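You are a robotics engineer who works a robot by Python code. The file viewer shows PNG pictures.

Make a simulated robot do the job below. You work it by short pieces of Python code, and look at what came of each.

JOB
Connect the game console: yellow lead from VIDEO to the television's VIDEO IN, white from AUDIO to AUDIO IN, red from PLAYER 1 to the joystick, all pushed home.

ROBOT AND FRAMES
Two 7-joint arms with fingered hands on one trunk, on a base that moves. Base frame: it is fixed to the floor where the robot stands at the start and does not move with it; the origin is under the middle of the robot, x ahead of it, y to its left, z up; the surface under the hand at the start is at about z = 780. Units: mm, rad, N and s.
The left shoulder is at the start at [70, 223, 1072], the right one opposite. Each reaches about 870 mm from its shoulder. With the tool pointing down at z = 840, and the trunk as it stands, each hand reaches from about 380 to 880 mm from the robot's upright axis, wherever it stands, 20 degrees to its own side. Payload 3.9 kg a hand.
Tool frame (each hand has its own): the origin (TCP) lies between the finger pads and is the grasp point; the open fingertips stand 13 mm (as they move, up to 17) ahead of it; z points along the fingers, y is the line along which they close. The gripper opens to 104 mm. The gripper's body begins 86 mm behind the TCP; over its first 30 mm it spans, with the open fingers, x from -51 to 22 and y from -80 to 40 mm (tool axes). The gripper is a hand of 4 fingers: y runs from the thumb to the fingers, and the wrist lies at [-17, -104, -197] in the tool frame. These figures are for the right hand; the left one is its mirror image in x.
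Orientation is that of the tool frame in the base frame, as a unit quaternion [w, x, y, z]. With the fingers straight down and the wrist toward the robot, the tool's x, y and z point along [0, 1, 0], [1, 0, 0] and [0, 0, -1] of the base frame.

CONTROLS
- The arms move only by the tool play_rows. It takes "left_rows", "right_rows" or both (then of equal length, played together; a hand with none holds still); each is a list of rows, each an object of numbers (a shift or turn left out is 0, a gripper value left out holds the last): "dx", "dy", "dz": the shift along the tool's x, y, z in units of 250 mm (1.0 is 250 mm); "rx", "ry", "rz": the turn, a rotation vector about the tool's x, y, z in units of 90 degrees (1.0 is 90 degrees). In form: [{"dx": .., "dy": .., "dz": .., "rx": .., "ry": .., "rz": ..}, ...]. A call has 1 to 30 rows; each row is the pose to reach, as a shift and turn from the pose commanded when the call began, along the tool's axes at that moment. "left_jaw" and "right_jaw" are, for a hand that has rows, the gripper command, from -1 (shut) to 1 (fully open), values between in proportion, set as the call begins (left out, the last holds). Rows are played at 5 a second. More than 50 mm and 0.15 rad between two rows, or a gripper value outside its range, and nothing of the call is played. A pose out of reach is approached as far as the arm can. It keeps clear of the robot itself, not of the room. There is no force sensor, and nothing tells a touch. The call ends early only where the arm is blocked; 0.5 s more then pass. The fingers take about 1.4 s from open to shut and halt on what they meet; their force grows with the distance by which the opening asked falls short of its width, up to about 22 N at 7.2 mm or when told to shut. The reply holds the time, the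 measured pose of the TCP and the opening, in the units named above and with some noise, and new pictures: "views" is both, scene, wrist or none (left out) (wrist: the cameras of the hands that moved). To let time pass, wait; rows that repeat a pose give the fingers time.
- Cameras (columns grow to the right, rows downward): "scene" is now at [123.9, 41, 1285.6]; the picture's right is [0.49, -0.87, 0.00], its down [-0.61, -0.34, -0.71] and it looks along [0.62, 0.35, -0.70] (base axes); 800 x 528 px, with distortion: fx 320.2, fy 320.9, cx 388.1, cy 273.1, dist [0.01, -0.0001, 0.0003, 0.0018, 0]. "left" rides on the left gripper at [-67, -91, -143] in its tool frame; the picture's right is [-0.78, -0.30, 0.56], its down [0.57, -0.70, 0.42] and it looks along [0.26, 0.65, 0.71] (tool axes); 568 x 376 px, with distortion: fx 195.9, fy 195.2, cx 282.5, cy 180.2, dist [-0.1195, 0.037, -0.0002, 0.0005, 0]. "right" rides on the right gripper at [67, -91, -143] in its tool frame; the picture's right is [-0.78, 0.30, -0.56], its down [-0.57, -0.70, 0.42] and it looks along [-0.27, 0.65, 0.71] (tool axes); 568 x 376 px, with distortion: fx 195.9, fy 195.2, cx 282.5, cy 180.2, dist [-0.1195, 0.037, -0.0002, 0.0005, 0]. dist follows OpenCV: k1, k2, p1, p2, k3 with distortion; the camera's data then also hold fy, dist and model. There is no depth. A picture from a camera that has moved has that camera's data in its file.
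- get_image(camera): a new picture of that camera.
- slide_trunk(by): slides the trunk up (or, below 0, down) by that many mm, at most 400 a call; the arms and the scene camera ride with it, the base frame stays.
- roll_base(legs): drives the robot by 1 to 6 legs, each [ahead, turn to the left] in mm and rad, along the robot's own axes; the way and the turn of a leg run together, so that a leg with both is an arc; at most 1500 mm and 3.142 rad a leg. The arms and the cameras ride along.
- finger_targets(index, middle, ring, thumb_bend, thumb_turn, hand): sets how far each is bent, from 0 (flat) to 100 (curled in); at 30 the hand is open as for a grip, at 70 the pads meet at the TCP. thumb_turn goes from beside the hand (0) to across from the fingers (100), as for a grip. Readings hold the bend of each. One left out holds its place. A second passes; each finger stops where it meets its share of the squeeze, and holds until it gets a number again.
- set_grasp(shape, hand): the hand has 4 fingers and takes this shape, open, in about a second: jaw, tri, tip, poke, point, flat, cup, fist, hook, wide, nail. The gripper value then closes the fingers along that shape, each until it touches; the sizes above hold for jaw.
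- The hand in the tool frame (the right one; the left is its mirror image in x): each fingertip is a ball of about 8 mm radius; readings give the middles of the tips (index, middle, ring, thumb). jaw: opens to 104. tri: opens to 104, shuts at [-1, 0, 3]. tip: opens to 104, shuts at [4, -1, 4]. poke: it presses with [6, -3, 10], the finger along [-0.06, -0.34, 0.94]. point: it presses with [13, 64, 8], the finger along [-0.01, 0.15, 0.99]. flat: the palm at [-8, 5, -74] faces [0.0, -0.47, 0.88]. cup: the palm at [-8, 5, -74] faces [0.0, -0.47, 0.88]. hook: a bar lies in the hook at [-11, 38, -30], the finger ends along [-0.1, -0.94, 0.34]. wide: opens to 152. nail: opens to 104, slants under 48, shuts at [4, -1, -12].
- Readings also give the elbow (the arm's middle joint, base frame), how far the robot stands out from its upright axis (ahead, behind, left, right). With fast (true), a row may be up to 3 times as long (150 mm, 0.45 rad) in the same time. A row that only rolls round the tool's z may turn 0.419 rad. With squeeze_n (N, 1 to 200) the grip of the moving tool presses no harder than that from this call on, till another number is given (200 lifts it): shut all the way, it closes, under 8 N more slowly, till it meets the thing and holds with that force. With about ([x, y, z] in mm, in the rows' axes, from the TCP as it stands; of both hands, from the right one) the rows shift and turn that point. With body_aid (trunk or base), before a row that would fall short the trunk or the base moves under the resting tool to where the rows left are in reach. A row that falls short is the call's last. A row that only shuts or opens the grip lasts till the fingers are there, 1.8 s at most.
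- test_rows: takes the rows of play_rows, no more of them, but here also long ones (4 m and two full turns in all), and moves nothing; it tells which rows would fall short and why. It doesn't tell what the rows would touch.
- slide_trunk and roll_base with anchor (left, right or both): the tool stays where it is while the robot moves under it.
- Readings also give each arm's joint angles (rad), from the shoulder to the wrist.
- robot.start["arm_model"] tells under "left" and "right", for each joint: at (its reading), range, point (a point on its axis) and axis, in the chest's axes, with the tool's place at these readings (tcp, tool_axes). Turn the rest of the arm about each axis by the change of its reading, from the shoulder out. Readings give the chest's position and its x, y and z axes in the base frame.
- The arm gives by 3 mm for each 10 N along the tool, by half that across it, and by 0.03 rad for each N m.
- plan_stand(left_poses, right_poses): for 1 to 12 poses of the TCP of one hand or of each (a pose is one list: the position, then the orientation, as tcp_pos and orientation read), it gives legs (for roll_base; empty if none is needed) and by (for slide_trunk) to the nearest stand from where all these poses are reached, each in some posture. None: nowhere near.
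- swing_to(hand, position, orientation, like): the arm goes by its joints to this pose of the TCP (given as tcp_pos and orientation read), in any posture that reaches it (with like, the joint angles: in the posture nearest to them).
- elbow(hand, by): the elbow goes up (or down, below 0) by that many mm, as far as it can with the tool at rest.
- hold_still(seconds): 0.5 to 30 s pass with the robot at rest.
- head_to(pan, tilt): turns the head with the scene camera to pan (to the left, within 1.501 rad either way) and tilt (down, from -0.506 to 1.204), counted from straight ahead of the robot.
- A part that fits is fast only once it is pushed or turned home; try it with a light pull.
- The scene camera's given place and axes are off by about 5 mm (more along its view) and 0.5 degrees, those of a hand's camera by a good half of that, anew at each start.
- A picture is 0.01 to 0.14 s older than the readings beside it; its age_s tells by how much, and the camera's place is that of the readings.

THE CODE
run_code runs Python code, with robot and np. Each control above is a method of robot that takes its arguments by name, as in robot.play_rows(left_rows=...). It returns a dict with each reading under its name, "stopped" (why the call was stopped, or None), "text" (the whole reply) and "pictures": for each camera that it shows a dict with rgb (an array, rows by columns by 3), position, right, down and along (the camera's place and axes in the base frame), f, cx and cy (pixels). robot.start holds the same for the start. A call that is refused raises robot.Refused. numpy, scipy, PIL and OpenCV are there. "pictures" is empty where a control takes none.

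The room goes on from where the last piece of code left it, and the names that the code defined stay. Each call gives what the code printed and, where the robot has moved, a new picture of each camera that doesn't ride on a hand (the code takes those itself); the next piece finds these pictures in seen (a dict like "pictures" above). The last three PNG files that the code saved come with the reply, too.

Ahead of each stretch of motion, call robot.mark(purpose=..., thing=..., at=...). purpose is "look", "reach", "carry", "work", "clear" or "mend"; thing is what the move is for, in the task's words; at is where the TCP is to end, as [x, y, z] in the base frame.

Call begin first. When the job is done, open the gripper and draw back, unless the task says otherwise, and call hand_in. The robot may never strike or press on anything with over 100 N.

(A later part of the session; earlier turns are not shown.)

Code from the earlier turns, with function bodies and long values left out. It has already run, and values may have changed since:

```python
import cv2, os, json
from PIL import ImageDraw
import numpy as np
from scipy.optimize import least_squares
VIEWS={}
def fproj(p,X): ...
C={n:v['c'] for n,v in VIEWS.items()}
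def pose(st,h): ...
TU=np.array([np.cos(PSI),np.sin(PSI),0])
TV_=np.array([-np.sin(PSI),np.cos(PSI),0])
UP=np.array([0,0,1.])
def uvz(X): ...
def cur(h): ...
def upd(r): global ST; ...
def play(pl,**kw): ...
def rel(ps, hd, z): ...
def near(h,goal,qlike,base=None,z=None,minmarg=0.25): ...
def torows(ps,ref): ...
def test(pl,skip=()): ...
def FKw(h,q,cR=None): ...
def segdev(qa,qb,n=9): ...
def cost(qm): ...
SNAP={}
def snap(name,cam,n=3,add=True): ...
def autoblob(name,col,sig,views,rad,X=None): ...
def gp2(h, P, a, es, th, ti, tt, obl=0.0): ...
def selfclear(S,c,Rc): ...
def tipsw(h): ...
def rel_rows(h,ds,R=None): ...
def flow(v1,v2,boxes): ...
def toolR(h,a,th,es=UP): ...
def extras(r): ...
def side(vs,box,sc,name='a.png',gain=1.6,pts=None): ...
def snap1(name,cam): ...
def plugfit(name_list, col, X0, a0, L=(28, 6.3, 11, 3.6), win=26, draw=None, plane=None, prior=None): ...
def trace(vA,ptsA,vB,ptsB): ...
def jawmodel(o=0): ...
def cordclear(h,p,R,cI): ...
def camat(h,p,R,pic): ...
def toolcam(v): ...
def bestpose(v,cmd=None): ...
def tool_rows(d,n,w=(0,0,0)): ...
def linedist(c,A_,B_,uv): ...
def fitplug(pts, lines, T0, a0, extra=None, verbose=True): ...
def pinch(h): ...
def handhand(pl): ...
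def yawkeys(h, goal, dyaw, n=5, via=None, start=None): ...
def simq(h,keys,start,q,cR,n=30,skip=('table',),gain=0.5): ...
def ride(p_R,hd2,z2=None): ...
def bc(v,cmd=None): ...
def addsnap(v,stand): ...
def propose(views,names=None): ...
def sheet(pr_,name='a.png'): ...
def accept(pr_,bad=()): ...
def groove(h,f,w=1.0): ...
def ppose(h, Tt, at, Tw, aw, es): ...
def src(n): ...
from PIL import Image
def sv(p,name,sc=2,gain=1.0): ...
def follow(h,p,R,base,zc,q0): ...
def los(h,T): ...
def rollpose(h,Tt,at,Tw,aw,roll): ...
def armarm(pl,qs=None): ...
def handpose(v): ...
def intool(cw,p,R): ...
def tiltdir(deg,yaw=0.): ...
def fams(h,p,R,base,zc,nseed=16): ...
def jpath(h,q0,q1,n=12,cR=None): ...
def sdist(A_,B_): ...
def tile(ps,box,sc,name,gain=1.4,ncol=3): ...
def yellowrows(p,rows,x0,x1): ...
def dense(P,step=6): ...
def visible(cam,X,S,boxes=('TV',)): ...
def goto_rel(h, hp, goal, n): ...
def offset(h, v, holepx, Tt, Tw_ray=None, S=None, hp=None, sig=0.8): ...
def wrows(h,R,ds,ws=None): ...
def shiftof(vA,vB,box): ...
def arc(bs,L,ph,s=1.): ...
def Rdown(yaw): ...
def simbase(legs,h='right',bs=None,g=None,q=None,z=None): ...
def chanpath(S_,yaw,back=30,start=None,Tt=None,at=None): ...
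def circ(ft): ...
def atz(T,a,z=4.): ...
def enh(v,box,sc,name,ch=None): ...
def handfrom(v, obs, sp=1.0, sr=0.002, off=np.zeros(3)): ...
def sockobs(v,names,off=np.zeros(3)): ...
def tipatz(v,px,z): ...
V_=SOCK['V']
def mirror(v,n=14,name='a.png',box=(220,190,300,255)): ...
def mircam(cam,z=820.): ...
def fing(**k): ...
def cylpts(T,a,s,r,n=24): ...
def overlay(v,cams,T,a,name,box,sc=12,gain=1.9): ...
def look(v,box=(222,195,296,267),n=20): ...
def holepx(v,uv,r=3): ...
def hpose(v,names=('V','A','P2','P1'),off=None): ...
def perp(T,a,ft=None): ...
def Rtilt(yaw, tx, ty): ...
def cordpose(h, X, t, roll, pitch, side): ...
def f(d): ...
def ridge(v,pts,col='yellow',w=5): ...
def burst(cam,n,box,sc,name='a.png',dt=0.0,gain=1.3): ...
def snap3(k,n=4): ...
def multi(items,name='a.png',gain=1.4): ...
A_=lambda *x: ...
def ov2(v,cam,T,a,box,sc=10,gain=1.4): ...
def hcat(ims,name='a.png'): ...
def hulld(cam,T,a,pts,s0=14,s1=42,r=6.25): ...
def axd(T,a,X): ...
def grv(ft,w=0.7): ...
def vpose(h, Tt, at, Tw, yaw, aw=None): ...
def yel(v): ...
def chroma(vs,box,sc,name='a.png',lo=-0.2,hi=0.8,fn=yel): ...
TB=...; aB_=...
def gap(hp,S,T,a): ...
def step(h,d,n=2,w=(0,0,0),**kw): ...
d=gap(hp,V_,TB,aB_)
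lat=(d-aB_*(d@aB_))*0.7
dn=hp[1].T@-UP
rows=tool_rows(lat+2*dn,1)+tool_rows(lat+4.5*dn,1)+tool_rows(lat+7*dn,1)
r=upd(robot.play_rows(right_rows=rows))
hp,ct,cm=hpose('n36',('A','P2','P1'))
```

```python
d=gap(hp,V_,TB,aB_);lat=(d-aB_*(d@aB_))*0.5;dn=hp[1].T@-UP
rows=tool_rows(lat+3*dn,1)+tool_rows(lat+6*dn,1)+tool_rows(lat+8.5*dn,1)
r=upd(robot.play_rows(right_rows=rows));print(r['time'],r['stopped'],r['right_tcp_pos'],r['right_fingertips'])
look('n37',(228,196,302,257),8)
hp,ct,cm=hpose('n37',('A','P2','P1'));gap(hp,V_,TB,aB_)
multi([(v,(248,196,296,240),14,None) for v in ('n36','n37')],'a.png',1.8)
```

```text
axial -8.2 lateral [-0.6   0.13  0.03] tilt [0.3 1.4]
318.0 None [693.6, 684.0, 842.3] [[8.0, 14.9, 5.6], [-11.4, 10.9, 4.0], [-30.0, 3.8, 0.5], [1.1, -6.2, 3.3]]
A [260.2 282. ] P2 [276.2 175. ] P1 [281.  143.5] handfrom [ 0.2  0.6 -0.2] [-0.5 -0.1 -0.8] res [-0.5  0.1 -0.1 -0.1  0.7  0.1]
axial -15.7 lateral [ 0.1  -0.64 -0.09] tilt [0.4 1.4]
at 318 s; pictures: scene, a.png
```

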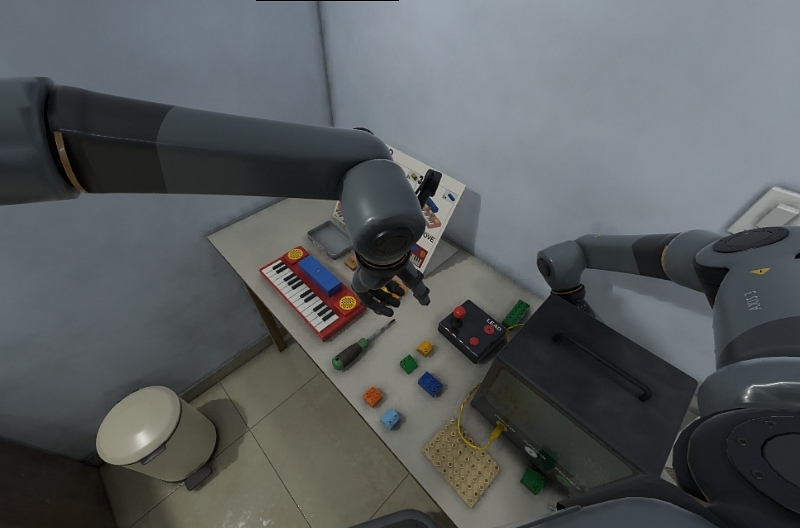

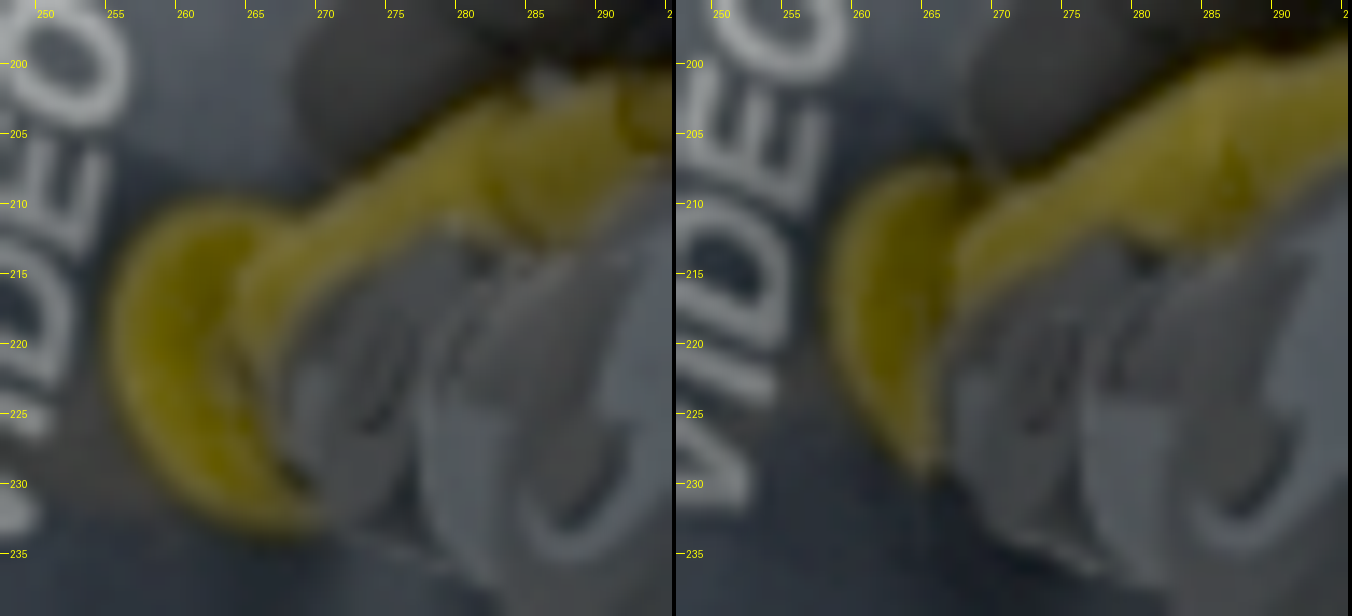

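```python
edge=A_((267.5,215.5),(268.3,212.5),(271,209.5),(277,205.7),(283,201.3))
def depthfit(hp,ct,S,edge,axis=-UP):
    a=hp[1].T@axis;S_=hp[1].T@(S-hp[0]);s=least_squares(lambda x:hulld(ct,S_+x[0]*a,a,edge),[9.]);print('depth',s.x.round(1),s.fun.round(1));return S_+s.x[0]*a,a
T_,a_=depthfit(hp,ct,V_,edge);overlay('n37',[ct],T_,a_,'a.png',(248,190,300,240),14,1.9)
Pw=hp[0]+hp[1]@(T_-35*a_);d=hp[1].T@(Pw-hp[0])-A_(-1,0,3.5);print(d)
dn=hp[1].T@-UP;d=d-2.5*dn
robot.mark(purpose='work',thing='yellow lead, console plug',at=(cur('right')[0]+hp[1]@d).tolist())
rows=tool_rows(-2.5*dn,1)+tool_rows(-2.5*dn+0.5*(d+2.5*dn),1)+tool_rows(d,1)
r=upd(robot.play_rows(right_rows=rows,right_jaw=-0.6));print(r['time'],r['stopped'],r['right_tcp_pos'],r['right_fingertips'])
look('n38',(228,196,302,257),8)
hp,ct,cm=hpose('n38',('A','P2','P1'))
multi([(v,(248,190,300,240),13,None) for v in ('n37','n38')],'b.png',1.8)
```

```text
depth [8.3] [ 0.  -0.1  0.5  0.3  0.6]
[  1.17   5.94 -11.14]
319.1 None [693.8, 679.1, 852.5] [[8.9, 19.2, 3.0], [-11.0, 19.0, 4.0], [-31.2, 13.9, -0.2], [0.3, -19.7, 1.4]]
A [252.4 290.5] P2 [270.7 183.1] P1 [276.2 150.9] handfrom [ 0.7 -0.1 -0.3] [-0.5 -0.1 -1. ] res [-0.5 -0.1 -0.3 -0.2  0.9  0.2]
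at 319 s; pictures: scene, a.png, b.png
```

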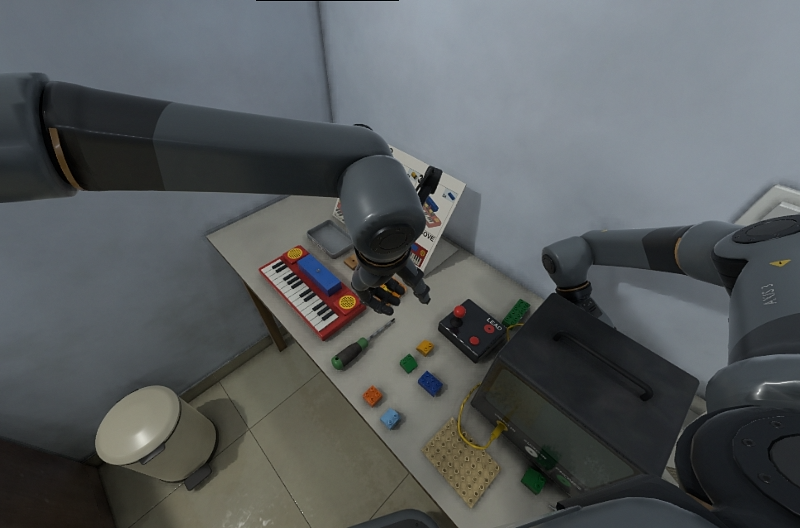

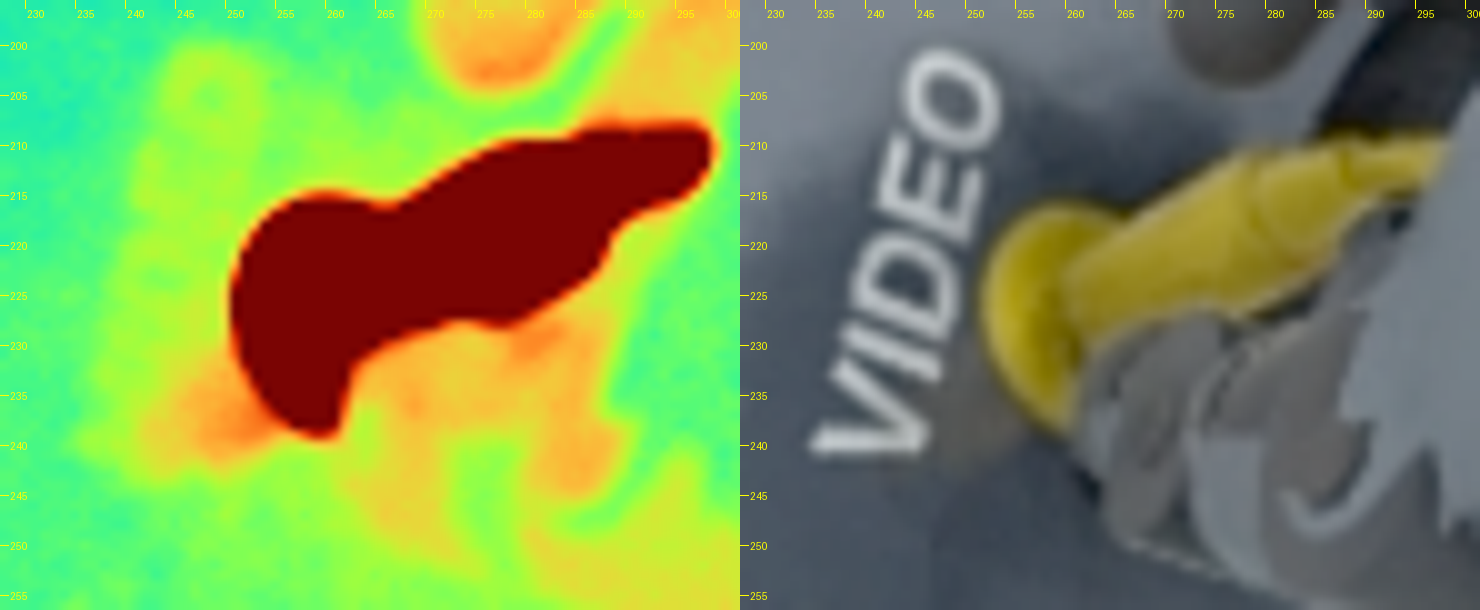

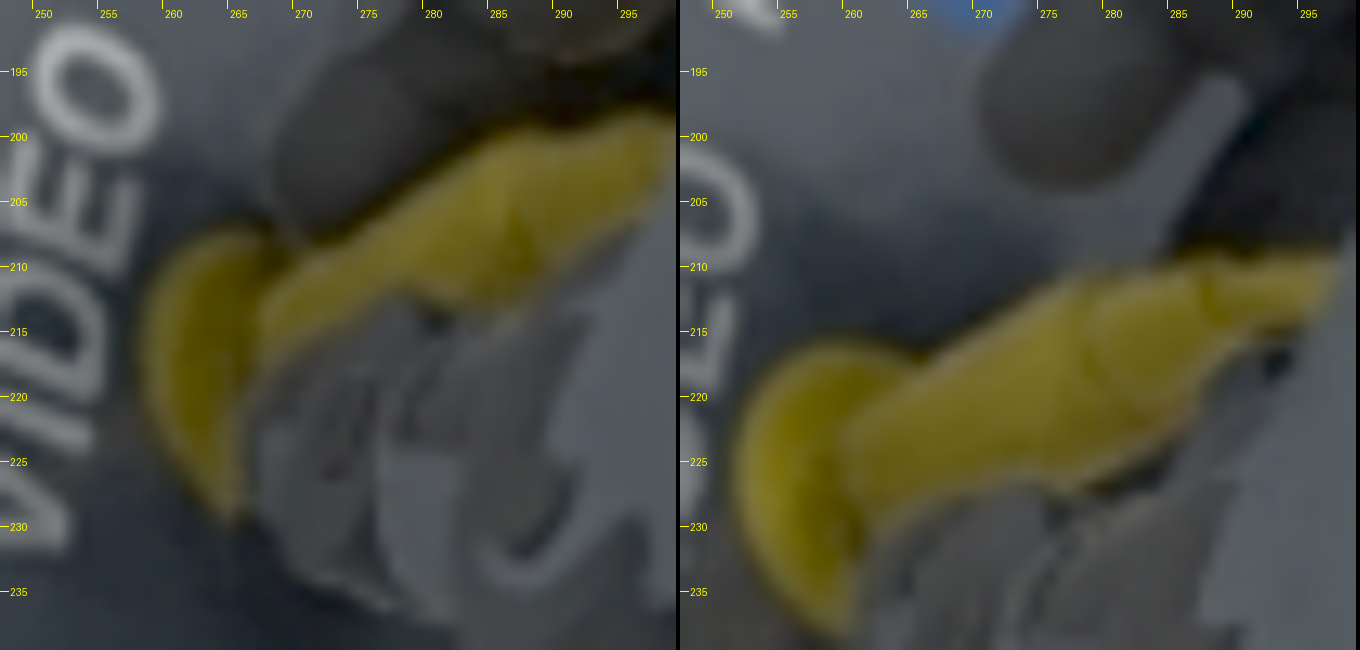

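```python
edge=A_((259.9,225),(260.3,222.3),(262.5,219.7),(270,215.2),(276,211.6),(280,226),(285,223.3))
T_,a_=depthfit(hp,ct,V_,edge);print(T_,a_,T_-35*a_);overlay('n38',[ct],T_,a_,'a.png',(248,200,300,245),14,1.9)
r=upd(robot.play_rows(right_rows=[{}]*3,right_jaw=-1,squeeze_n=22));print(r['time'],r['stopped'],r['right_tcp_pos'],r['right_fingertips'])
snap('n39','right',4,add=False);multi([('n39',(248,200,300,245),14,None)],'b.png',1.8)
```

```text
depth [10.2] [-0.1  0.1  0.6  0.3  0.1  0.9  0.9]
[-0.44 -4.49 39.58] [ 0.02 -0.1   0.99] [-1.04 -0.82  4.78]
320.9 None [693.9, 682.4, 853.8] [[8.5, 9.8, 3.6], [-10.5, 8.0, 3.7], [-30.0, 1.9, 0.2], [-0.2, -10.1, 3.1]]
at 321 s; pictures: scene, a.png, b.png
```

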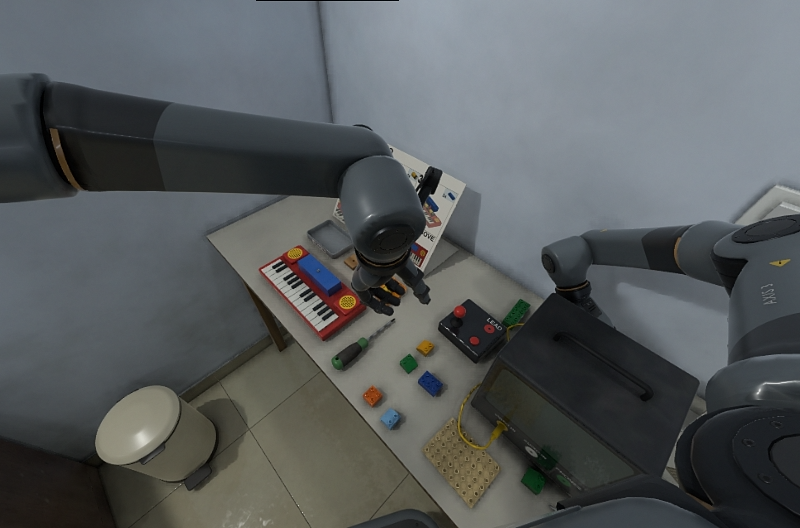

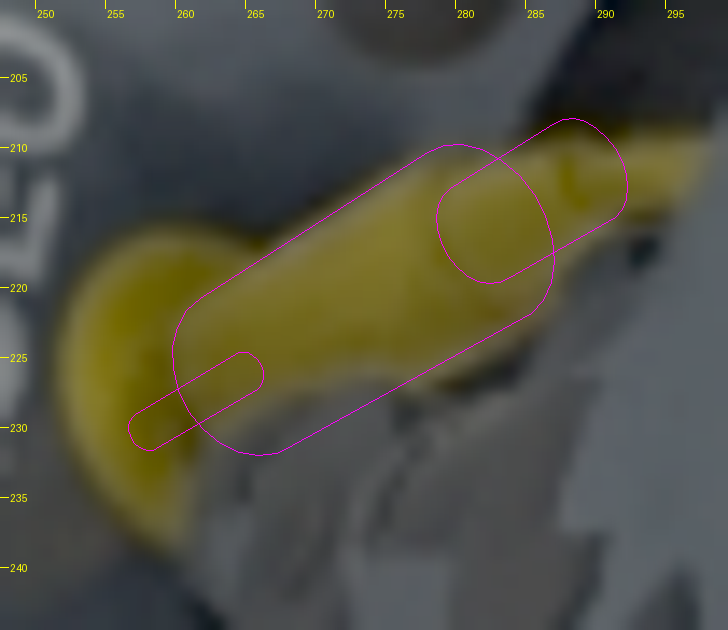

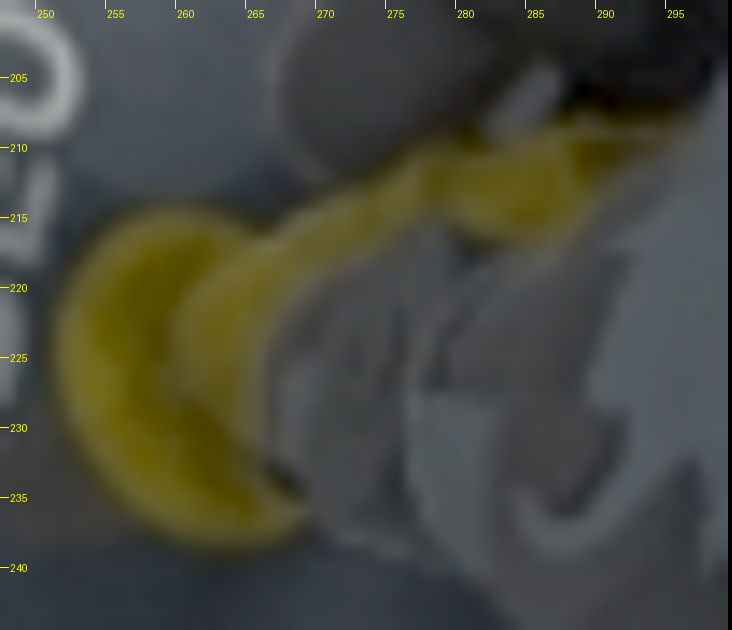

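```python
hp39,ct,cm=hpose('n39',('A','P2','P1'));dn=hp39[1].T@-UP
r=upd(robot.play_rows(right_rows=tool_rows(4*dn,1)+tool_rows(7.5*dn,1)+tool_rows(9.5*dn,1)));print(r['time'],r['stopped'],r['right_tcp_pos'],r['right_fingertips'])
snap('n40','right',4,add=False);hp,ct,cm=hpose('n40',('A','P2','P1'));print('moved',uvz(hp[0])-uvz(hp39[0]))
multi([(v,(248,200,300,245),13,None) for v in ('n39','n40')],'a.png',1.8)
```

```text
A [252.1 288.4] P2 [270.2 182.2] P1 [275.9 150.4] handfrom [ 0.4 -0.4 -0.3] [-0.6 -0.1 -1.2] res [-0.6 -0.3  0.1  0.1  0.7  0.2]
322.0 None [695.2, 681.6, 847.8] [[7.5, 9.3, 4.5], [-10.5, 8.0, 3.7], [-30.0, 1.9, 0.2], [-0.1, -9.1, 2.1]]
A [255.5 287.9] P2 [272.8 180.1] P1 [278.1 148.2] handfrom [ 0.  -0.5  0.1] [-0.5 -0.  -0.7] res [-0.3 -0.2 -0.2  0.1  0.7  0. ]
moved [ 0.08 -0.09 -5.45]
at 322 s; pictures: scene, a.png
```

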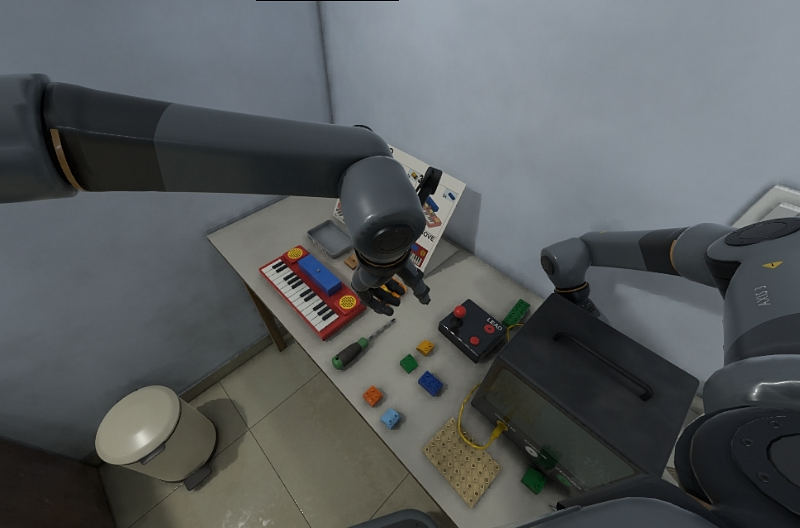

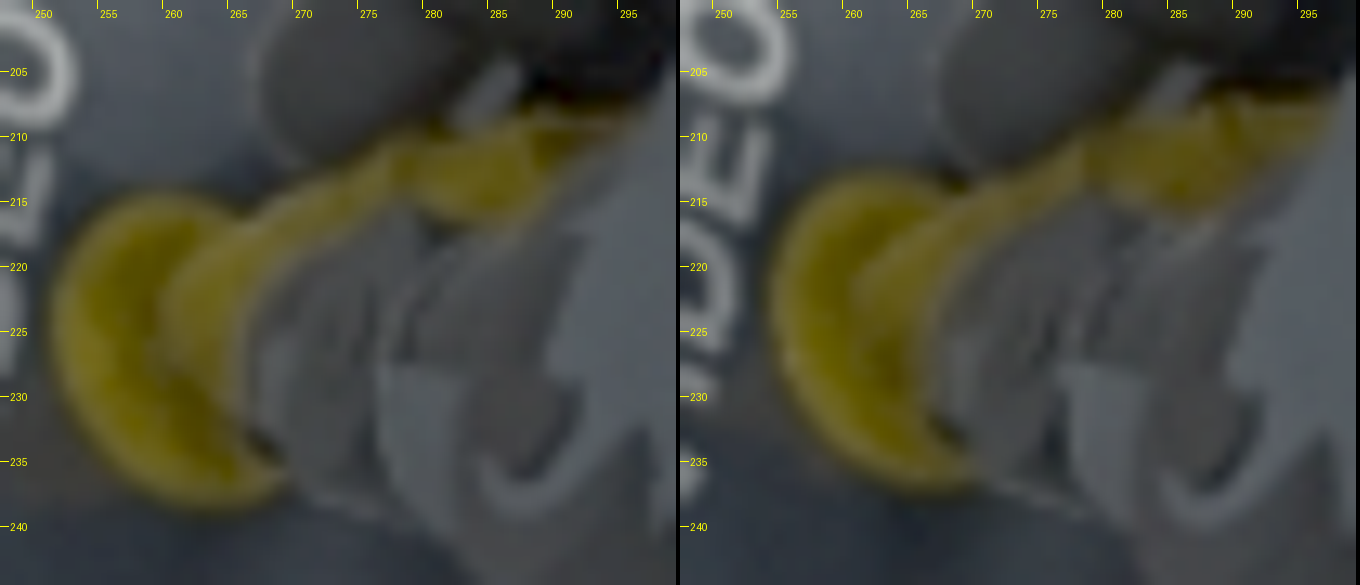

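```python
r=upd(robot.play_rows(right_rows=tool_rows(2.5*dn,1)));print(r['time'],r['stopped'],r['right_tcp_pos'],r['right_fingertips'])
snap('n41','right',4,add=False);hp41,ct,cm=hpose('n41',('A','P2','P1'));print('moved',uvz(hp41[0])-uvz(hp[0]))
multi([(v,(248,200,300,245),13,None) for v in ('n40','n41')],'a.png',1.8)
```

```text
322.5 None [694.5, 681.7, 847.0] [[7.5, 9.3, 4.5], [-10.5, 8.0, 3.7], [-30.0, 1.9, 0.2], [-0.1, -9.1, 2.1]]
A [256.5 287.7] P2 [273.6 179.9] P1 [278.6 147.8] handfrom [ 0.5  0.1 -0.5] [-0.5 -0.1 -1.1] res [-0.5 -0.1 -0.4 -0.1  1.   0.3]
moved [ 0.21  0.06 -1.04]
at 323 s; pictures: scene, a.png
```

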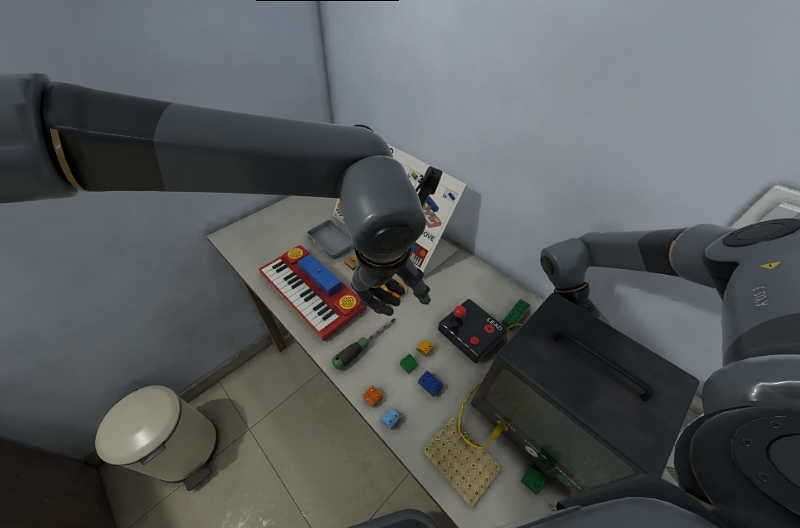

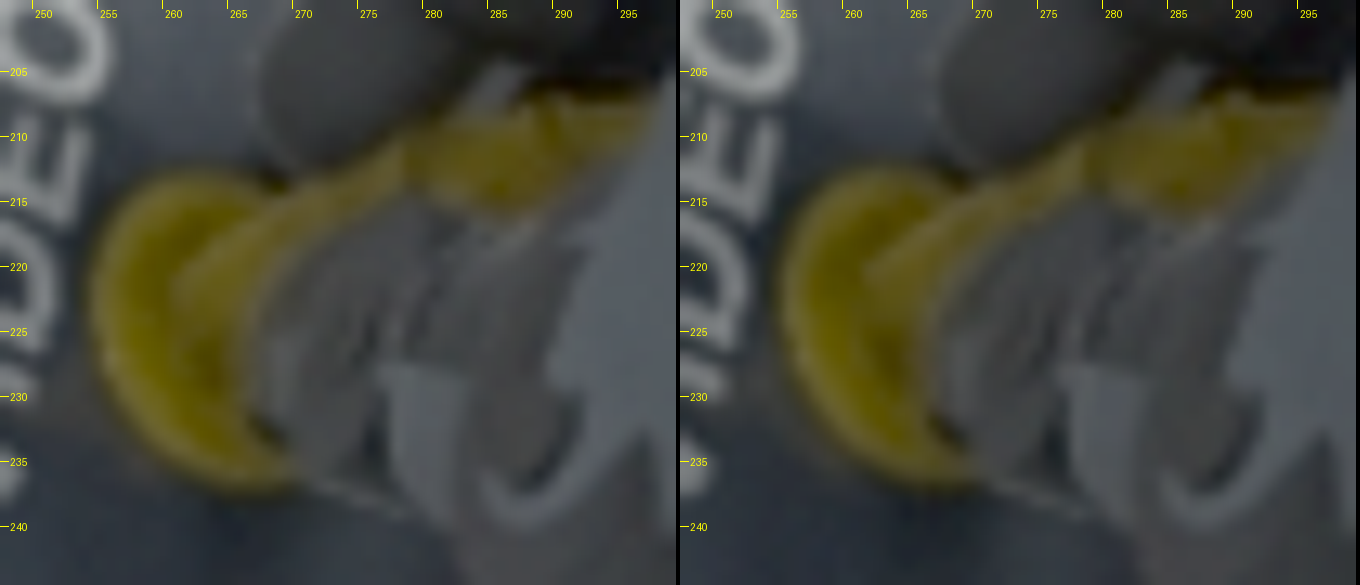

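```python
r=upd(robot.play_rows(right_rows=tool_rows(-3*dn,1)+tool_rows(-5.5*dn,1)));print(r['time'],r['right_tcp_pos'])
r=upd(robot.play_rows(right_rows=tool_rows(-0.5*dn,1)+tool_rows(-3*dn,1)+tool_rows(-5*dn,1),squeeze_n=4));print(r['time'],r['right_tcp_pos'],r['right_fingertips'])
snap('n42','right',4,add=False);hp42,ct,cm=hpose('n42',('A','P2','P1'));print('moved',uvz(hp42[0])-uvz(hp41[0]))
a=hp42[1].T@-UP;S_=hp42[1].T@(V_-hp42[0])
hcat([ov2('n42',ct,S_+14*a,a,(248,200,300,245),13,1.8),ov2('n42',[],S_+14*a,a,(248,200,300,245),13,1.8)])
```

```text
323.4 [694.4, 681.5, 848.1]
325.2 [694.5, 681.1, 851.5] [[8.4, 10.0, 4.3], [-10.5, 8.0, 3.7], [-30.0, 1.9, 0.2], [0.9, -11.7, 2.7]]
A [252.4 288.1] P2 [270.7 181.6] P1 [276.2 149.6] handfrom [-0.  -0.4 -0.1] [-0.5 -0.  -1.2] res [-0.4 -0.2 -0.3 -0.1  1.   0.4]
moved [-0.62  0.03  5.23]
at 325 s; pictures: scene, a.png
```

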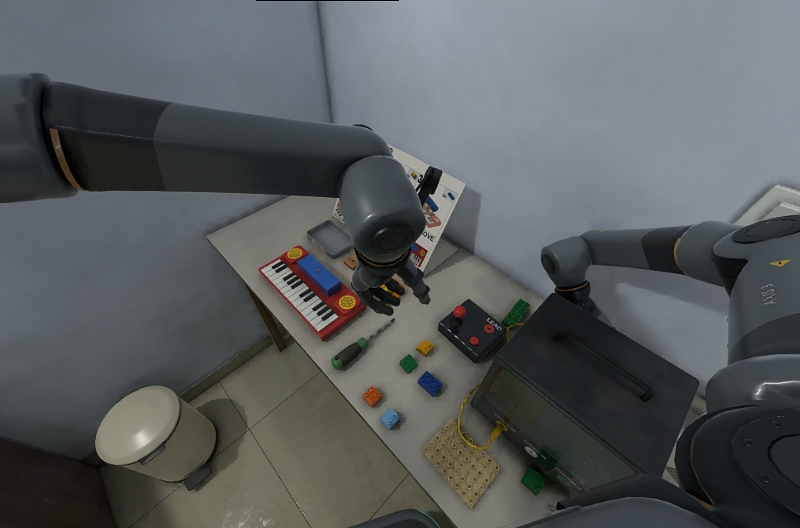

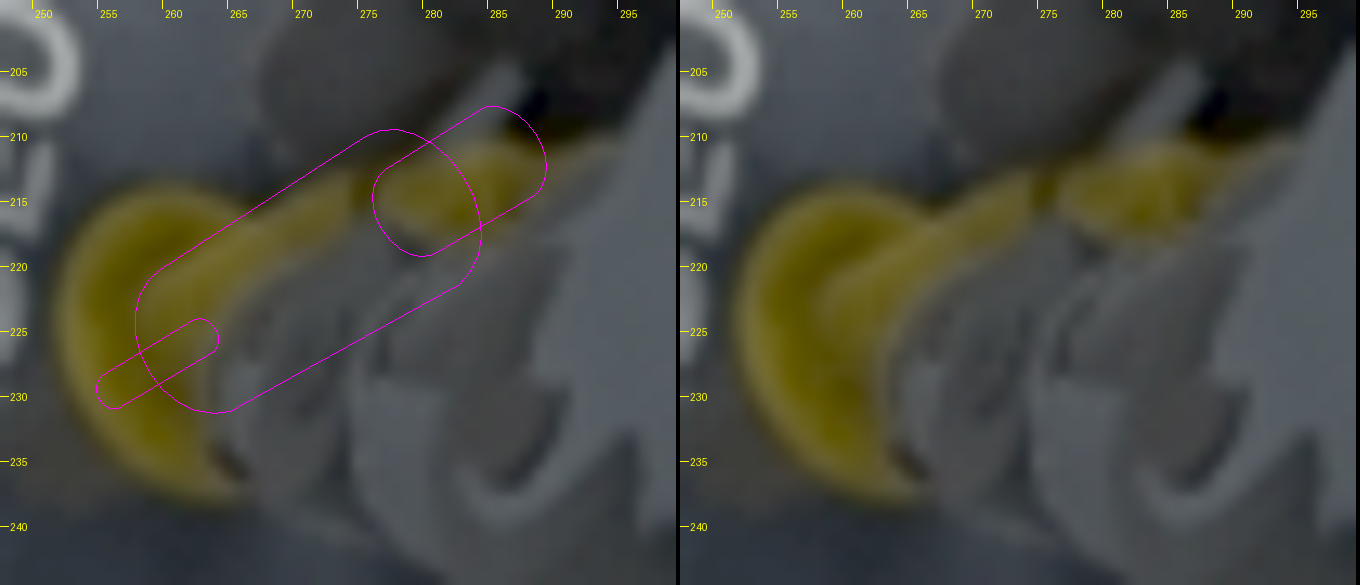

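```python
out=[]
for k,v in list(globals().items()):
    if isinstance(v,np.ndarray) and v.shape==(3,) and v.dtype.kind=='f' and (k[0] in 'aT') and not k.startswith('TU'): out.append('%s %s'%(k,v.round(2)))
print(' | '.join(out))
for k in ['L20','L21','L22','L23','L24','L25','L26','L27','L28','L29','L31','R30','R31','R33','L33','R35','L35','R46','L46','L47','L50','L51','L52','L55','R55']:
    if k in SNAP:
        st=SNAP[k]['st'];h=SNAP[k]['cam'];p,R=pose(st,h);print(k,st['time'],st['robot x, y, heading'],round(st['chest position'][2]),uvz(p).round(),'z',(np.array([TU,TV_,UP])@R[:,2]).round(2),'y',(np.array([TU,TV_,UP])@R[:,1]).round(2),np.round(st[h+'_joint angles'],2))
print(TU,uvz(np.zeros(3)))
```

```text
TV_ [-0.08  1.    0.  ] | aY [ 0.07 -1.    0.  ] | a [ 0.02 -0.1   0.99] | aW [-0.4   0.92  0.  ] | aa [ 0.24 -0.67  0.71] | TIL [-7.3 11.8  4. ] | TTL [  0.  -16.8   3.2] | at [ 0.7  -0.07  0.71] | a_ [ 0.02 -0.1   0.99] | aB [-0.09 -0.45 -0.89] | aB2 [ 0.13 -0.18  0.98] | T_ [-0.44 -4.49 39.58] | TA [-12.53  -5.8   27.41] | aA [-0.35 -0.16  0.92] | TB [ 0.7   1.77 34.56] | aB_ [ 0.02 -0.13  0.99] | a_t [-0.26  0.    0.97] | T_t [-5.26  0.   31.98] | a2 [0.28 0.43 0.86] | TA_ [-12.53  -5.8   27.41] | aA_ [-0.35 -0.16  0.92] | TB_ [ 2.45 -6.02 32.91] | aw [-0.    0.05 -1.  ] | awV [-0.    0.03 -1.  ] | TB1 [ 1.3  -7.19 33.36] | aB1 [ 0.14 -0.18  0.97] | Tw [673.8  711.58 820.87] | T2 [-0.65 -2.99 29.99] | T3 [ 3.38 -1.   32.1 ] | a3 [0.3  0.47 0.83] | T4 [ 3.04 -6.77 31.56] | a4 [0.34 0.43 0.84] | T5 [ 0.18 -6.85 32.18] | a5 [0.16 0.44 0.89] | T6 [ 1.82 -0.61 32.24] | a6 [0.18 0.49 0.86] | Tq [676.77 710.43 826.5 ] | aq [-0.62 -0.79 -0.03] | Th [422.82 875.33 856.55] | ah [-0.43  0.06 -0.9 ] | Th2 [421.41 874.99 857.02] | ah2 [-0.44  0.07 -0.9 ] | awB [-0.01 -0.   -1.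  ]
L20 64.0 [53.0, 491.0, -0.885] 1206 [600.   1. 777.] z [ 0. -0. -1.] y [ 1.   -0.08  0.  ] [ 1.37  0.39 -1.8   0.72 -1.98  1.1  -1.37]
L21 65.2 [53.0, 490.9, -0.885] 1206 [601.  -1. 774.] z [ 0.   -0.01 -1.  ] y [ 1.   -0.08  0.  ] [ 1.37  0.38 -1.8   0.71 -1.98  1.1  -1.37]
L22 66.9 [53.0, 491.0, -0.885] 1207 [596.  -0. 819.] z [-0. -0. -1.] y [ 1.   -0.08 -0.  ] [ 1.45  0.47 -1.79  0.87 -1.96  1.17 -1.35]
L23 70.9 [53.0, 491.0, -0.885] 1207 [ 539.  228. 1179.] z [ 0.01 -0.24 -0.97] y [ 1.    0.07 -0.01] [ 2.08  1.59 -1.58  2.15 -1.68  1.69 -1.14]
L24 82.0 [53.4, 492.8, -0.209] 1405 [ 537.  224. 1380.] z [ 0.02 -0.24 -0.97] y [1.   0.06 0.  ] [ 2.1   0.64 -1.44  1.58 -1.67  1.45 -1.3 ]
L29 92.5 [53.4, 492.8, -0.209] 1306 [ 536.  223. 1380.] z [ 0.02 -0.24 -0.97] y [1.   0.06 0.  ] [ 2.2   0.65 -1.37  1.4  -1.56  1.57 -1.48]
L31 95.0 [53.4, 492.8, -0.209] 1306 [ 536.  223. 1380.] z [ 0.02 -0.24 -0.97] y [1.   0.06 0.  ] [ 2.2   0.65 -1.37  1.4  -1.56  1.57 -1.48]
R30 93.5 [53.4, 492.8, -0.209] 1306 [517. 134. 808.] z [ 0.45 -0.04 -0.89] y [-0.63  0.7  -0.35] [ 0.73  0.97 -1.24  1.24 -1.36  1.02  0.59]
R31 95.0 [53.4, 492.8, -0.209] 1306 [517. 133. 808.] z [ 0.45 -0.04 -0.89] y [-0.63  0.7  -0.34] [ 0.73  0.97 -1.24  1.24 -1.36  1.02  0.59]
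R33 100.8 [53.4, 492.8, -0.209] 1307 [ 453.   84. 1291.] z [ 0.45 -0.04 -0.89] y [-0.63  0.7  -0.34] [ 1.18  1.62 -0.82  1.67 -0.92  1.8   0.9 ]
L33 100.8 [53.4, 492.8, -0.209] 1307 [ 518.  325. 1298.] z [ 0.07  0.18 -0.98] y [ 0.93 -0.36  0.  ] [ 2.12  0.86 -1.41  1.79 -1.6   1.57 -1.92]
R35 110.4 [55.6, 494.1, 0.25] 1438 [ 567.  533. 1454.] z [ 0.4   0.22 -0.89] y [-0.91  0.23 -0.35] [ 1.58  0.94 -0.96  1.52 -1.04  1.74  1.32]
L35 110.4 [55.6, 494.1, 0.25] 1438 [ 512.  550. 1071.] z [ 0.25  0.75 -0.62] y [ 0.95 -0.31  0.  ] [ 1.76  0.05 -1.99  1.7  -2.29  1.64 -1.72]
R46 180.7 [-36.1, 468.0, 0.245] 1314 [ 511.  745. 1280.] z [ 0.3   0.34 -0.89] y [-0.93 -0.1  -0.35] [ 1.88  0.06 -1.19  0.37 -1.09  1.8   0.7 ]
L46 180.7 [-36.1, 468.0, 0.245] 1314 [329. 613. 861.] z [ 0.88  0.03 -0.48] y [-0.03  1.   -0.  ] [ 1.22  0.04 -2.22  1.68 -2.52  2.01  1.02]
L47 187.1 [-36.1, 468.0, 0.245] 1314 [406. 720. 828.] z [-0.06  0.74 -0.67] y [ 0.93 -0.2  -0.31] [ 1.6   0.33 -2.33  1.67 -2.3   1.15 -1.77]
L50 190.5 [-36.1, 468.0, 0.245] 1309 [407. 760. 809.] z [-0.06  0.74 -0.67] y [ 0.93 -0.2  -0.3 ] [ 1.56  0.38 -2.39  1.66 -2.38  1.1  -1.74]
L51 195.7 [-36.1, 468.0, 0.245] 1312 [428. 629. 842.] z [ 0.87  0.16 -0.47] y [-0.15  0.99  0.07] [ 1.19  0.09 -2.12  1.38 -2.58  1.88  0.76]
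L52 197.6 [-36.1, 468.0, 0.245] 1312 [446. 651. 819.] z [ 0.89  0.19 -0.41] y [-0.15  0.98  0.12] [ 1.12  0.05 -2.18  1.21 -2.64  1.85  0.75]
L55 201.3 [-36.1, 468.0, 0.245] 1311 [463. 651. 819.] z [ 0.89  0.19 -0.41] y [-0.15  0.98  0.12] [ 1.13  0.04 -2.17  1.16 -2.64  1.8   0.72]
R55 201.3 [-36.1, 468.0, 0.245] 1311 [ 474.  776. 1060.] z [ 0.42  0.16 -0.89] y [-0.87  0.35 -0.35] [ 1.55  0.1  -1.41  0.83 -1.21  1.18  1.33]
[1.   0.08 0.  ] [0. 0. 0.]
at 325 s; pictures: none, as the robot has not moved
```

```python
for k,s in SNAP.items():
    if k!='tmp' and s['cam']=='scene': print(k,s['st'].get('time'),s['st'].get('robot x, y, heading'),s['st'].get('head pan, tilt'),round(s['st']['chest position'][2]),end=' | ')
```

```text
S5 37.9 [53.0, 491.0, -0.885] [0.251, 0.698] 1422 | S7 41.6 [53.0, 491.0, -0.885] [0.251, 0.698] 1297 | S15 55.2 [53.0, 491.0, -0.885] [0.251, 0.698] 1298 | S23 70.9 [53.0, 491.0, -0.885] [0.251, 0.698] 1207 | S24 82.0 [53.4, 492.8, -0.209] [-0.251, 0.848] 1405 | S25 82.0 [53.4, 492.8, -0.209] [-0.251, 0.848] 1405 | S26 87.8 [53.4, 492.9, -0.209] [-0.251, 0.848] 1306 | S28 90.9 [53.4, 492.8, -0.209] [-0.251, 0.848] 1306 | S29 92.5 [53.4, 492.8, -0.209] [-0.251, 0.848] 1306 | S33 100.8 [53.4, 492.8, -0.209] [-0.251, 0.848] 1307 | S34 103.3 [55.6, 494.1, 0.25] [-0.251, 0.848] 1306 | S35 110.4 [55.6, 494.1, 0.25] [-0.251, 0.848] 1438 | S36 118.0 [55.6, 494.1, 0.25] [-0.251, 0.848] 1436 | S37 124.6 [55.6, 494.1, 0.25] [-0.251, 0.848] 1436 | S37b 124.6 [55.6, 494.1, 0.25] [-0.251, 0.848] 1436 | S38 136.8 [55.6, 494.1, 0.25] [-0.251, 0.848] 1438 | S41 139.9 [55.6, 494.1, 0.25] [-0.251, 0.848] 1438 | S42 148.0 [55.6, 494.1, 0.25] [-0.251, 0.848] 1436 | S43 156.0 [-36.1, 468.0, 0.245] [-0.251, 0.848] 1314 | S44 161.8 [-36.1, 468.0, 0.245] [-0.251, 0.848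] 1314 | S45 174.1 [-36.1, 468.0, 0.245] [-0.251, 0.848] 1314 | S46 180.7 [-36.1, 468.0, 0.245] [-0.251, 0.848] 1314 | S47 187.1 [-36.1, 468.0, 0.245] [-0.251, 0.848] 1314 | S50 190.5 [-36.1, 468.0, 0.245] [-0.251, 0.848] 1309 | S51 195.7 [-36.1, 468.0, 0.245] [-0.251, 0.848] 1312 | S54 200.1 [-36.2, 468.0, 0.245] [-0.251, 0.848] 1311 | S59 207.4 [-36.1, 468.0, 0.245] [-0.251, 0.848] 1312 | S60 215.7 [40.9, 569.0, 1.139] [-0.251, 0.848] 1311 | S61 230.1 [40.9, 569.0, 1.139] [-0.251, 0.848] 1313 | S70 245.1 [40.9, 569.0, 1.139] [-0.251, 0.848] 1314 | n12s 259.8 [40.9, 569.0, 1.139] [-0.251, 0.848] 1315 | n13s 262.4 [40.9, 569.0, 1.139] [-0.251, 0.848] 1315 | n14s 263.5 [40.9, 569.0, 1.139] [-0.251, 0.848] 1315 | n16s 268.0 [40.9, 569.0, 1.139] [-0.251, 0.848] 1310 | n17s 271.1 [40.9, 569.0, 1.139] [-0.251, 0.848] 1310 | n22s 282.5 [40.9, 569.0, 1.139] [-0.251, 0.848] 1313 | n23s 284.6 [40.9, 569.0, 1.139] [-0.251, 0.848] 1313 | n24s 285.9 [40.9, 569.0, 1.139] [-0.251, 0.848] 1313 | n25s 287.4 [40.9, 569.0, 1.139] [-0.251, 0.848] 1313 | n26s 288.9 [40.9, 569.0, 1.139] [-0.251, 0.848] 1313 | n27s 297.8 [40.9, 569.0, 1.139] [-0.251, 0.848] 1313 | n30s 306.8 [40.9, 569.0, 1.139] [-0.251, 0.848] 1313 | n31s 309.6 [40.9, 569.0, 1.139] [-0.251, 0.848] 1313 | n32s 309.6 [40.9, 569.0, 1.139] [-0.251, 0.848] 1313 |
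at 325 s; pictures: none, as the robot has not moved
```

```python
def topview(cam,ur,vr,z=783,sc=2.0,name='a.png',gain=1.3,ret=False):
    # picture up = +u, picture left = +v
    U,V=np.meshgrid(np.arange(ur[1],ur[0],-1/sc),np.arange(vr[1],vr[0],-1/sc),indexing='ij');X=U[...,None]*TU+V[...,None]*TV_+z*UP
    uv=fproj(cam,X).astype(np.float32);im=cv2.remap(cam['rgb'],uv[...,0],uv[...,1],cv2.INTER_CUBIC);im=Image.fromarray((255*(im/255.)**(1/gain)).astype(np.uint8));d=ImageDraw.Draw(im)
    for u in range(int(np.ceil(ur[0]/50))*50,ur[1],50): y=(ur[1]-u)*sc;d.line([0,y,10,y],fill=(255,255,0));d.text((12,y-5),str(u),fill=(255,255,0))
    for v in range(int(np.ceil(vr[0]/50))*50,vr[1],50): x=(vr[1]-v)*sc;d.line([x,0,x,10],fill=(255,255,0));d.text((x+2,10),str(v),fill=(255,255,0))
    if ret: return np.array(im)
    im.save(name)
def camof(v): return VIEWS[v]['c'] if v in VIEWS and 'c' in VIEWS[v] else C[v]
topview(camof('S59'),(260,700),(-40,760),sc=1.8)
topview(camof('S26'),(260,700),(-40,760),sc=1.8,name='b.png')
```

```text
at 325 s; pictures: a.png, b.png
```

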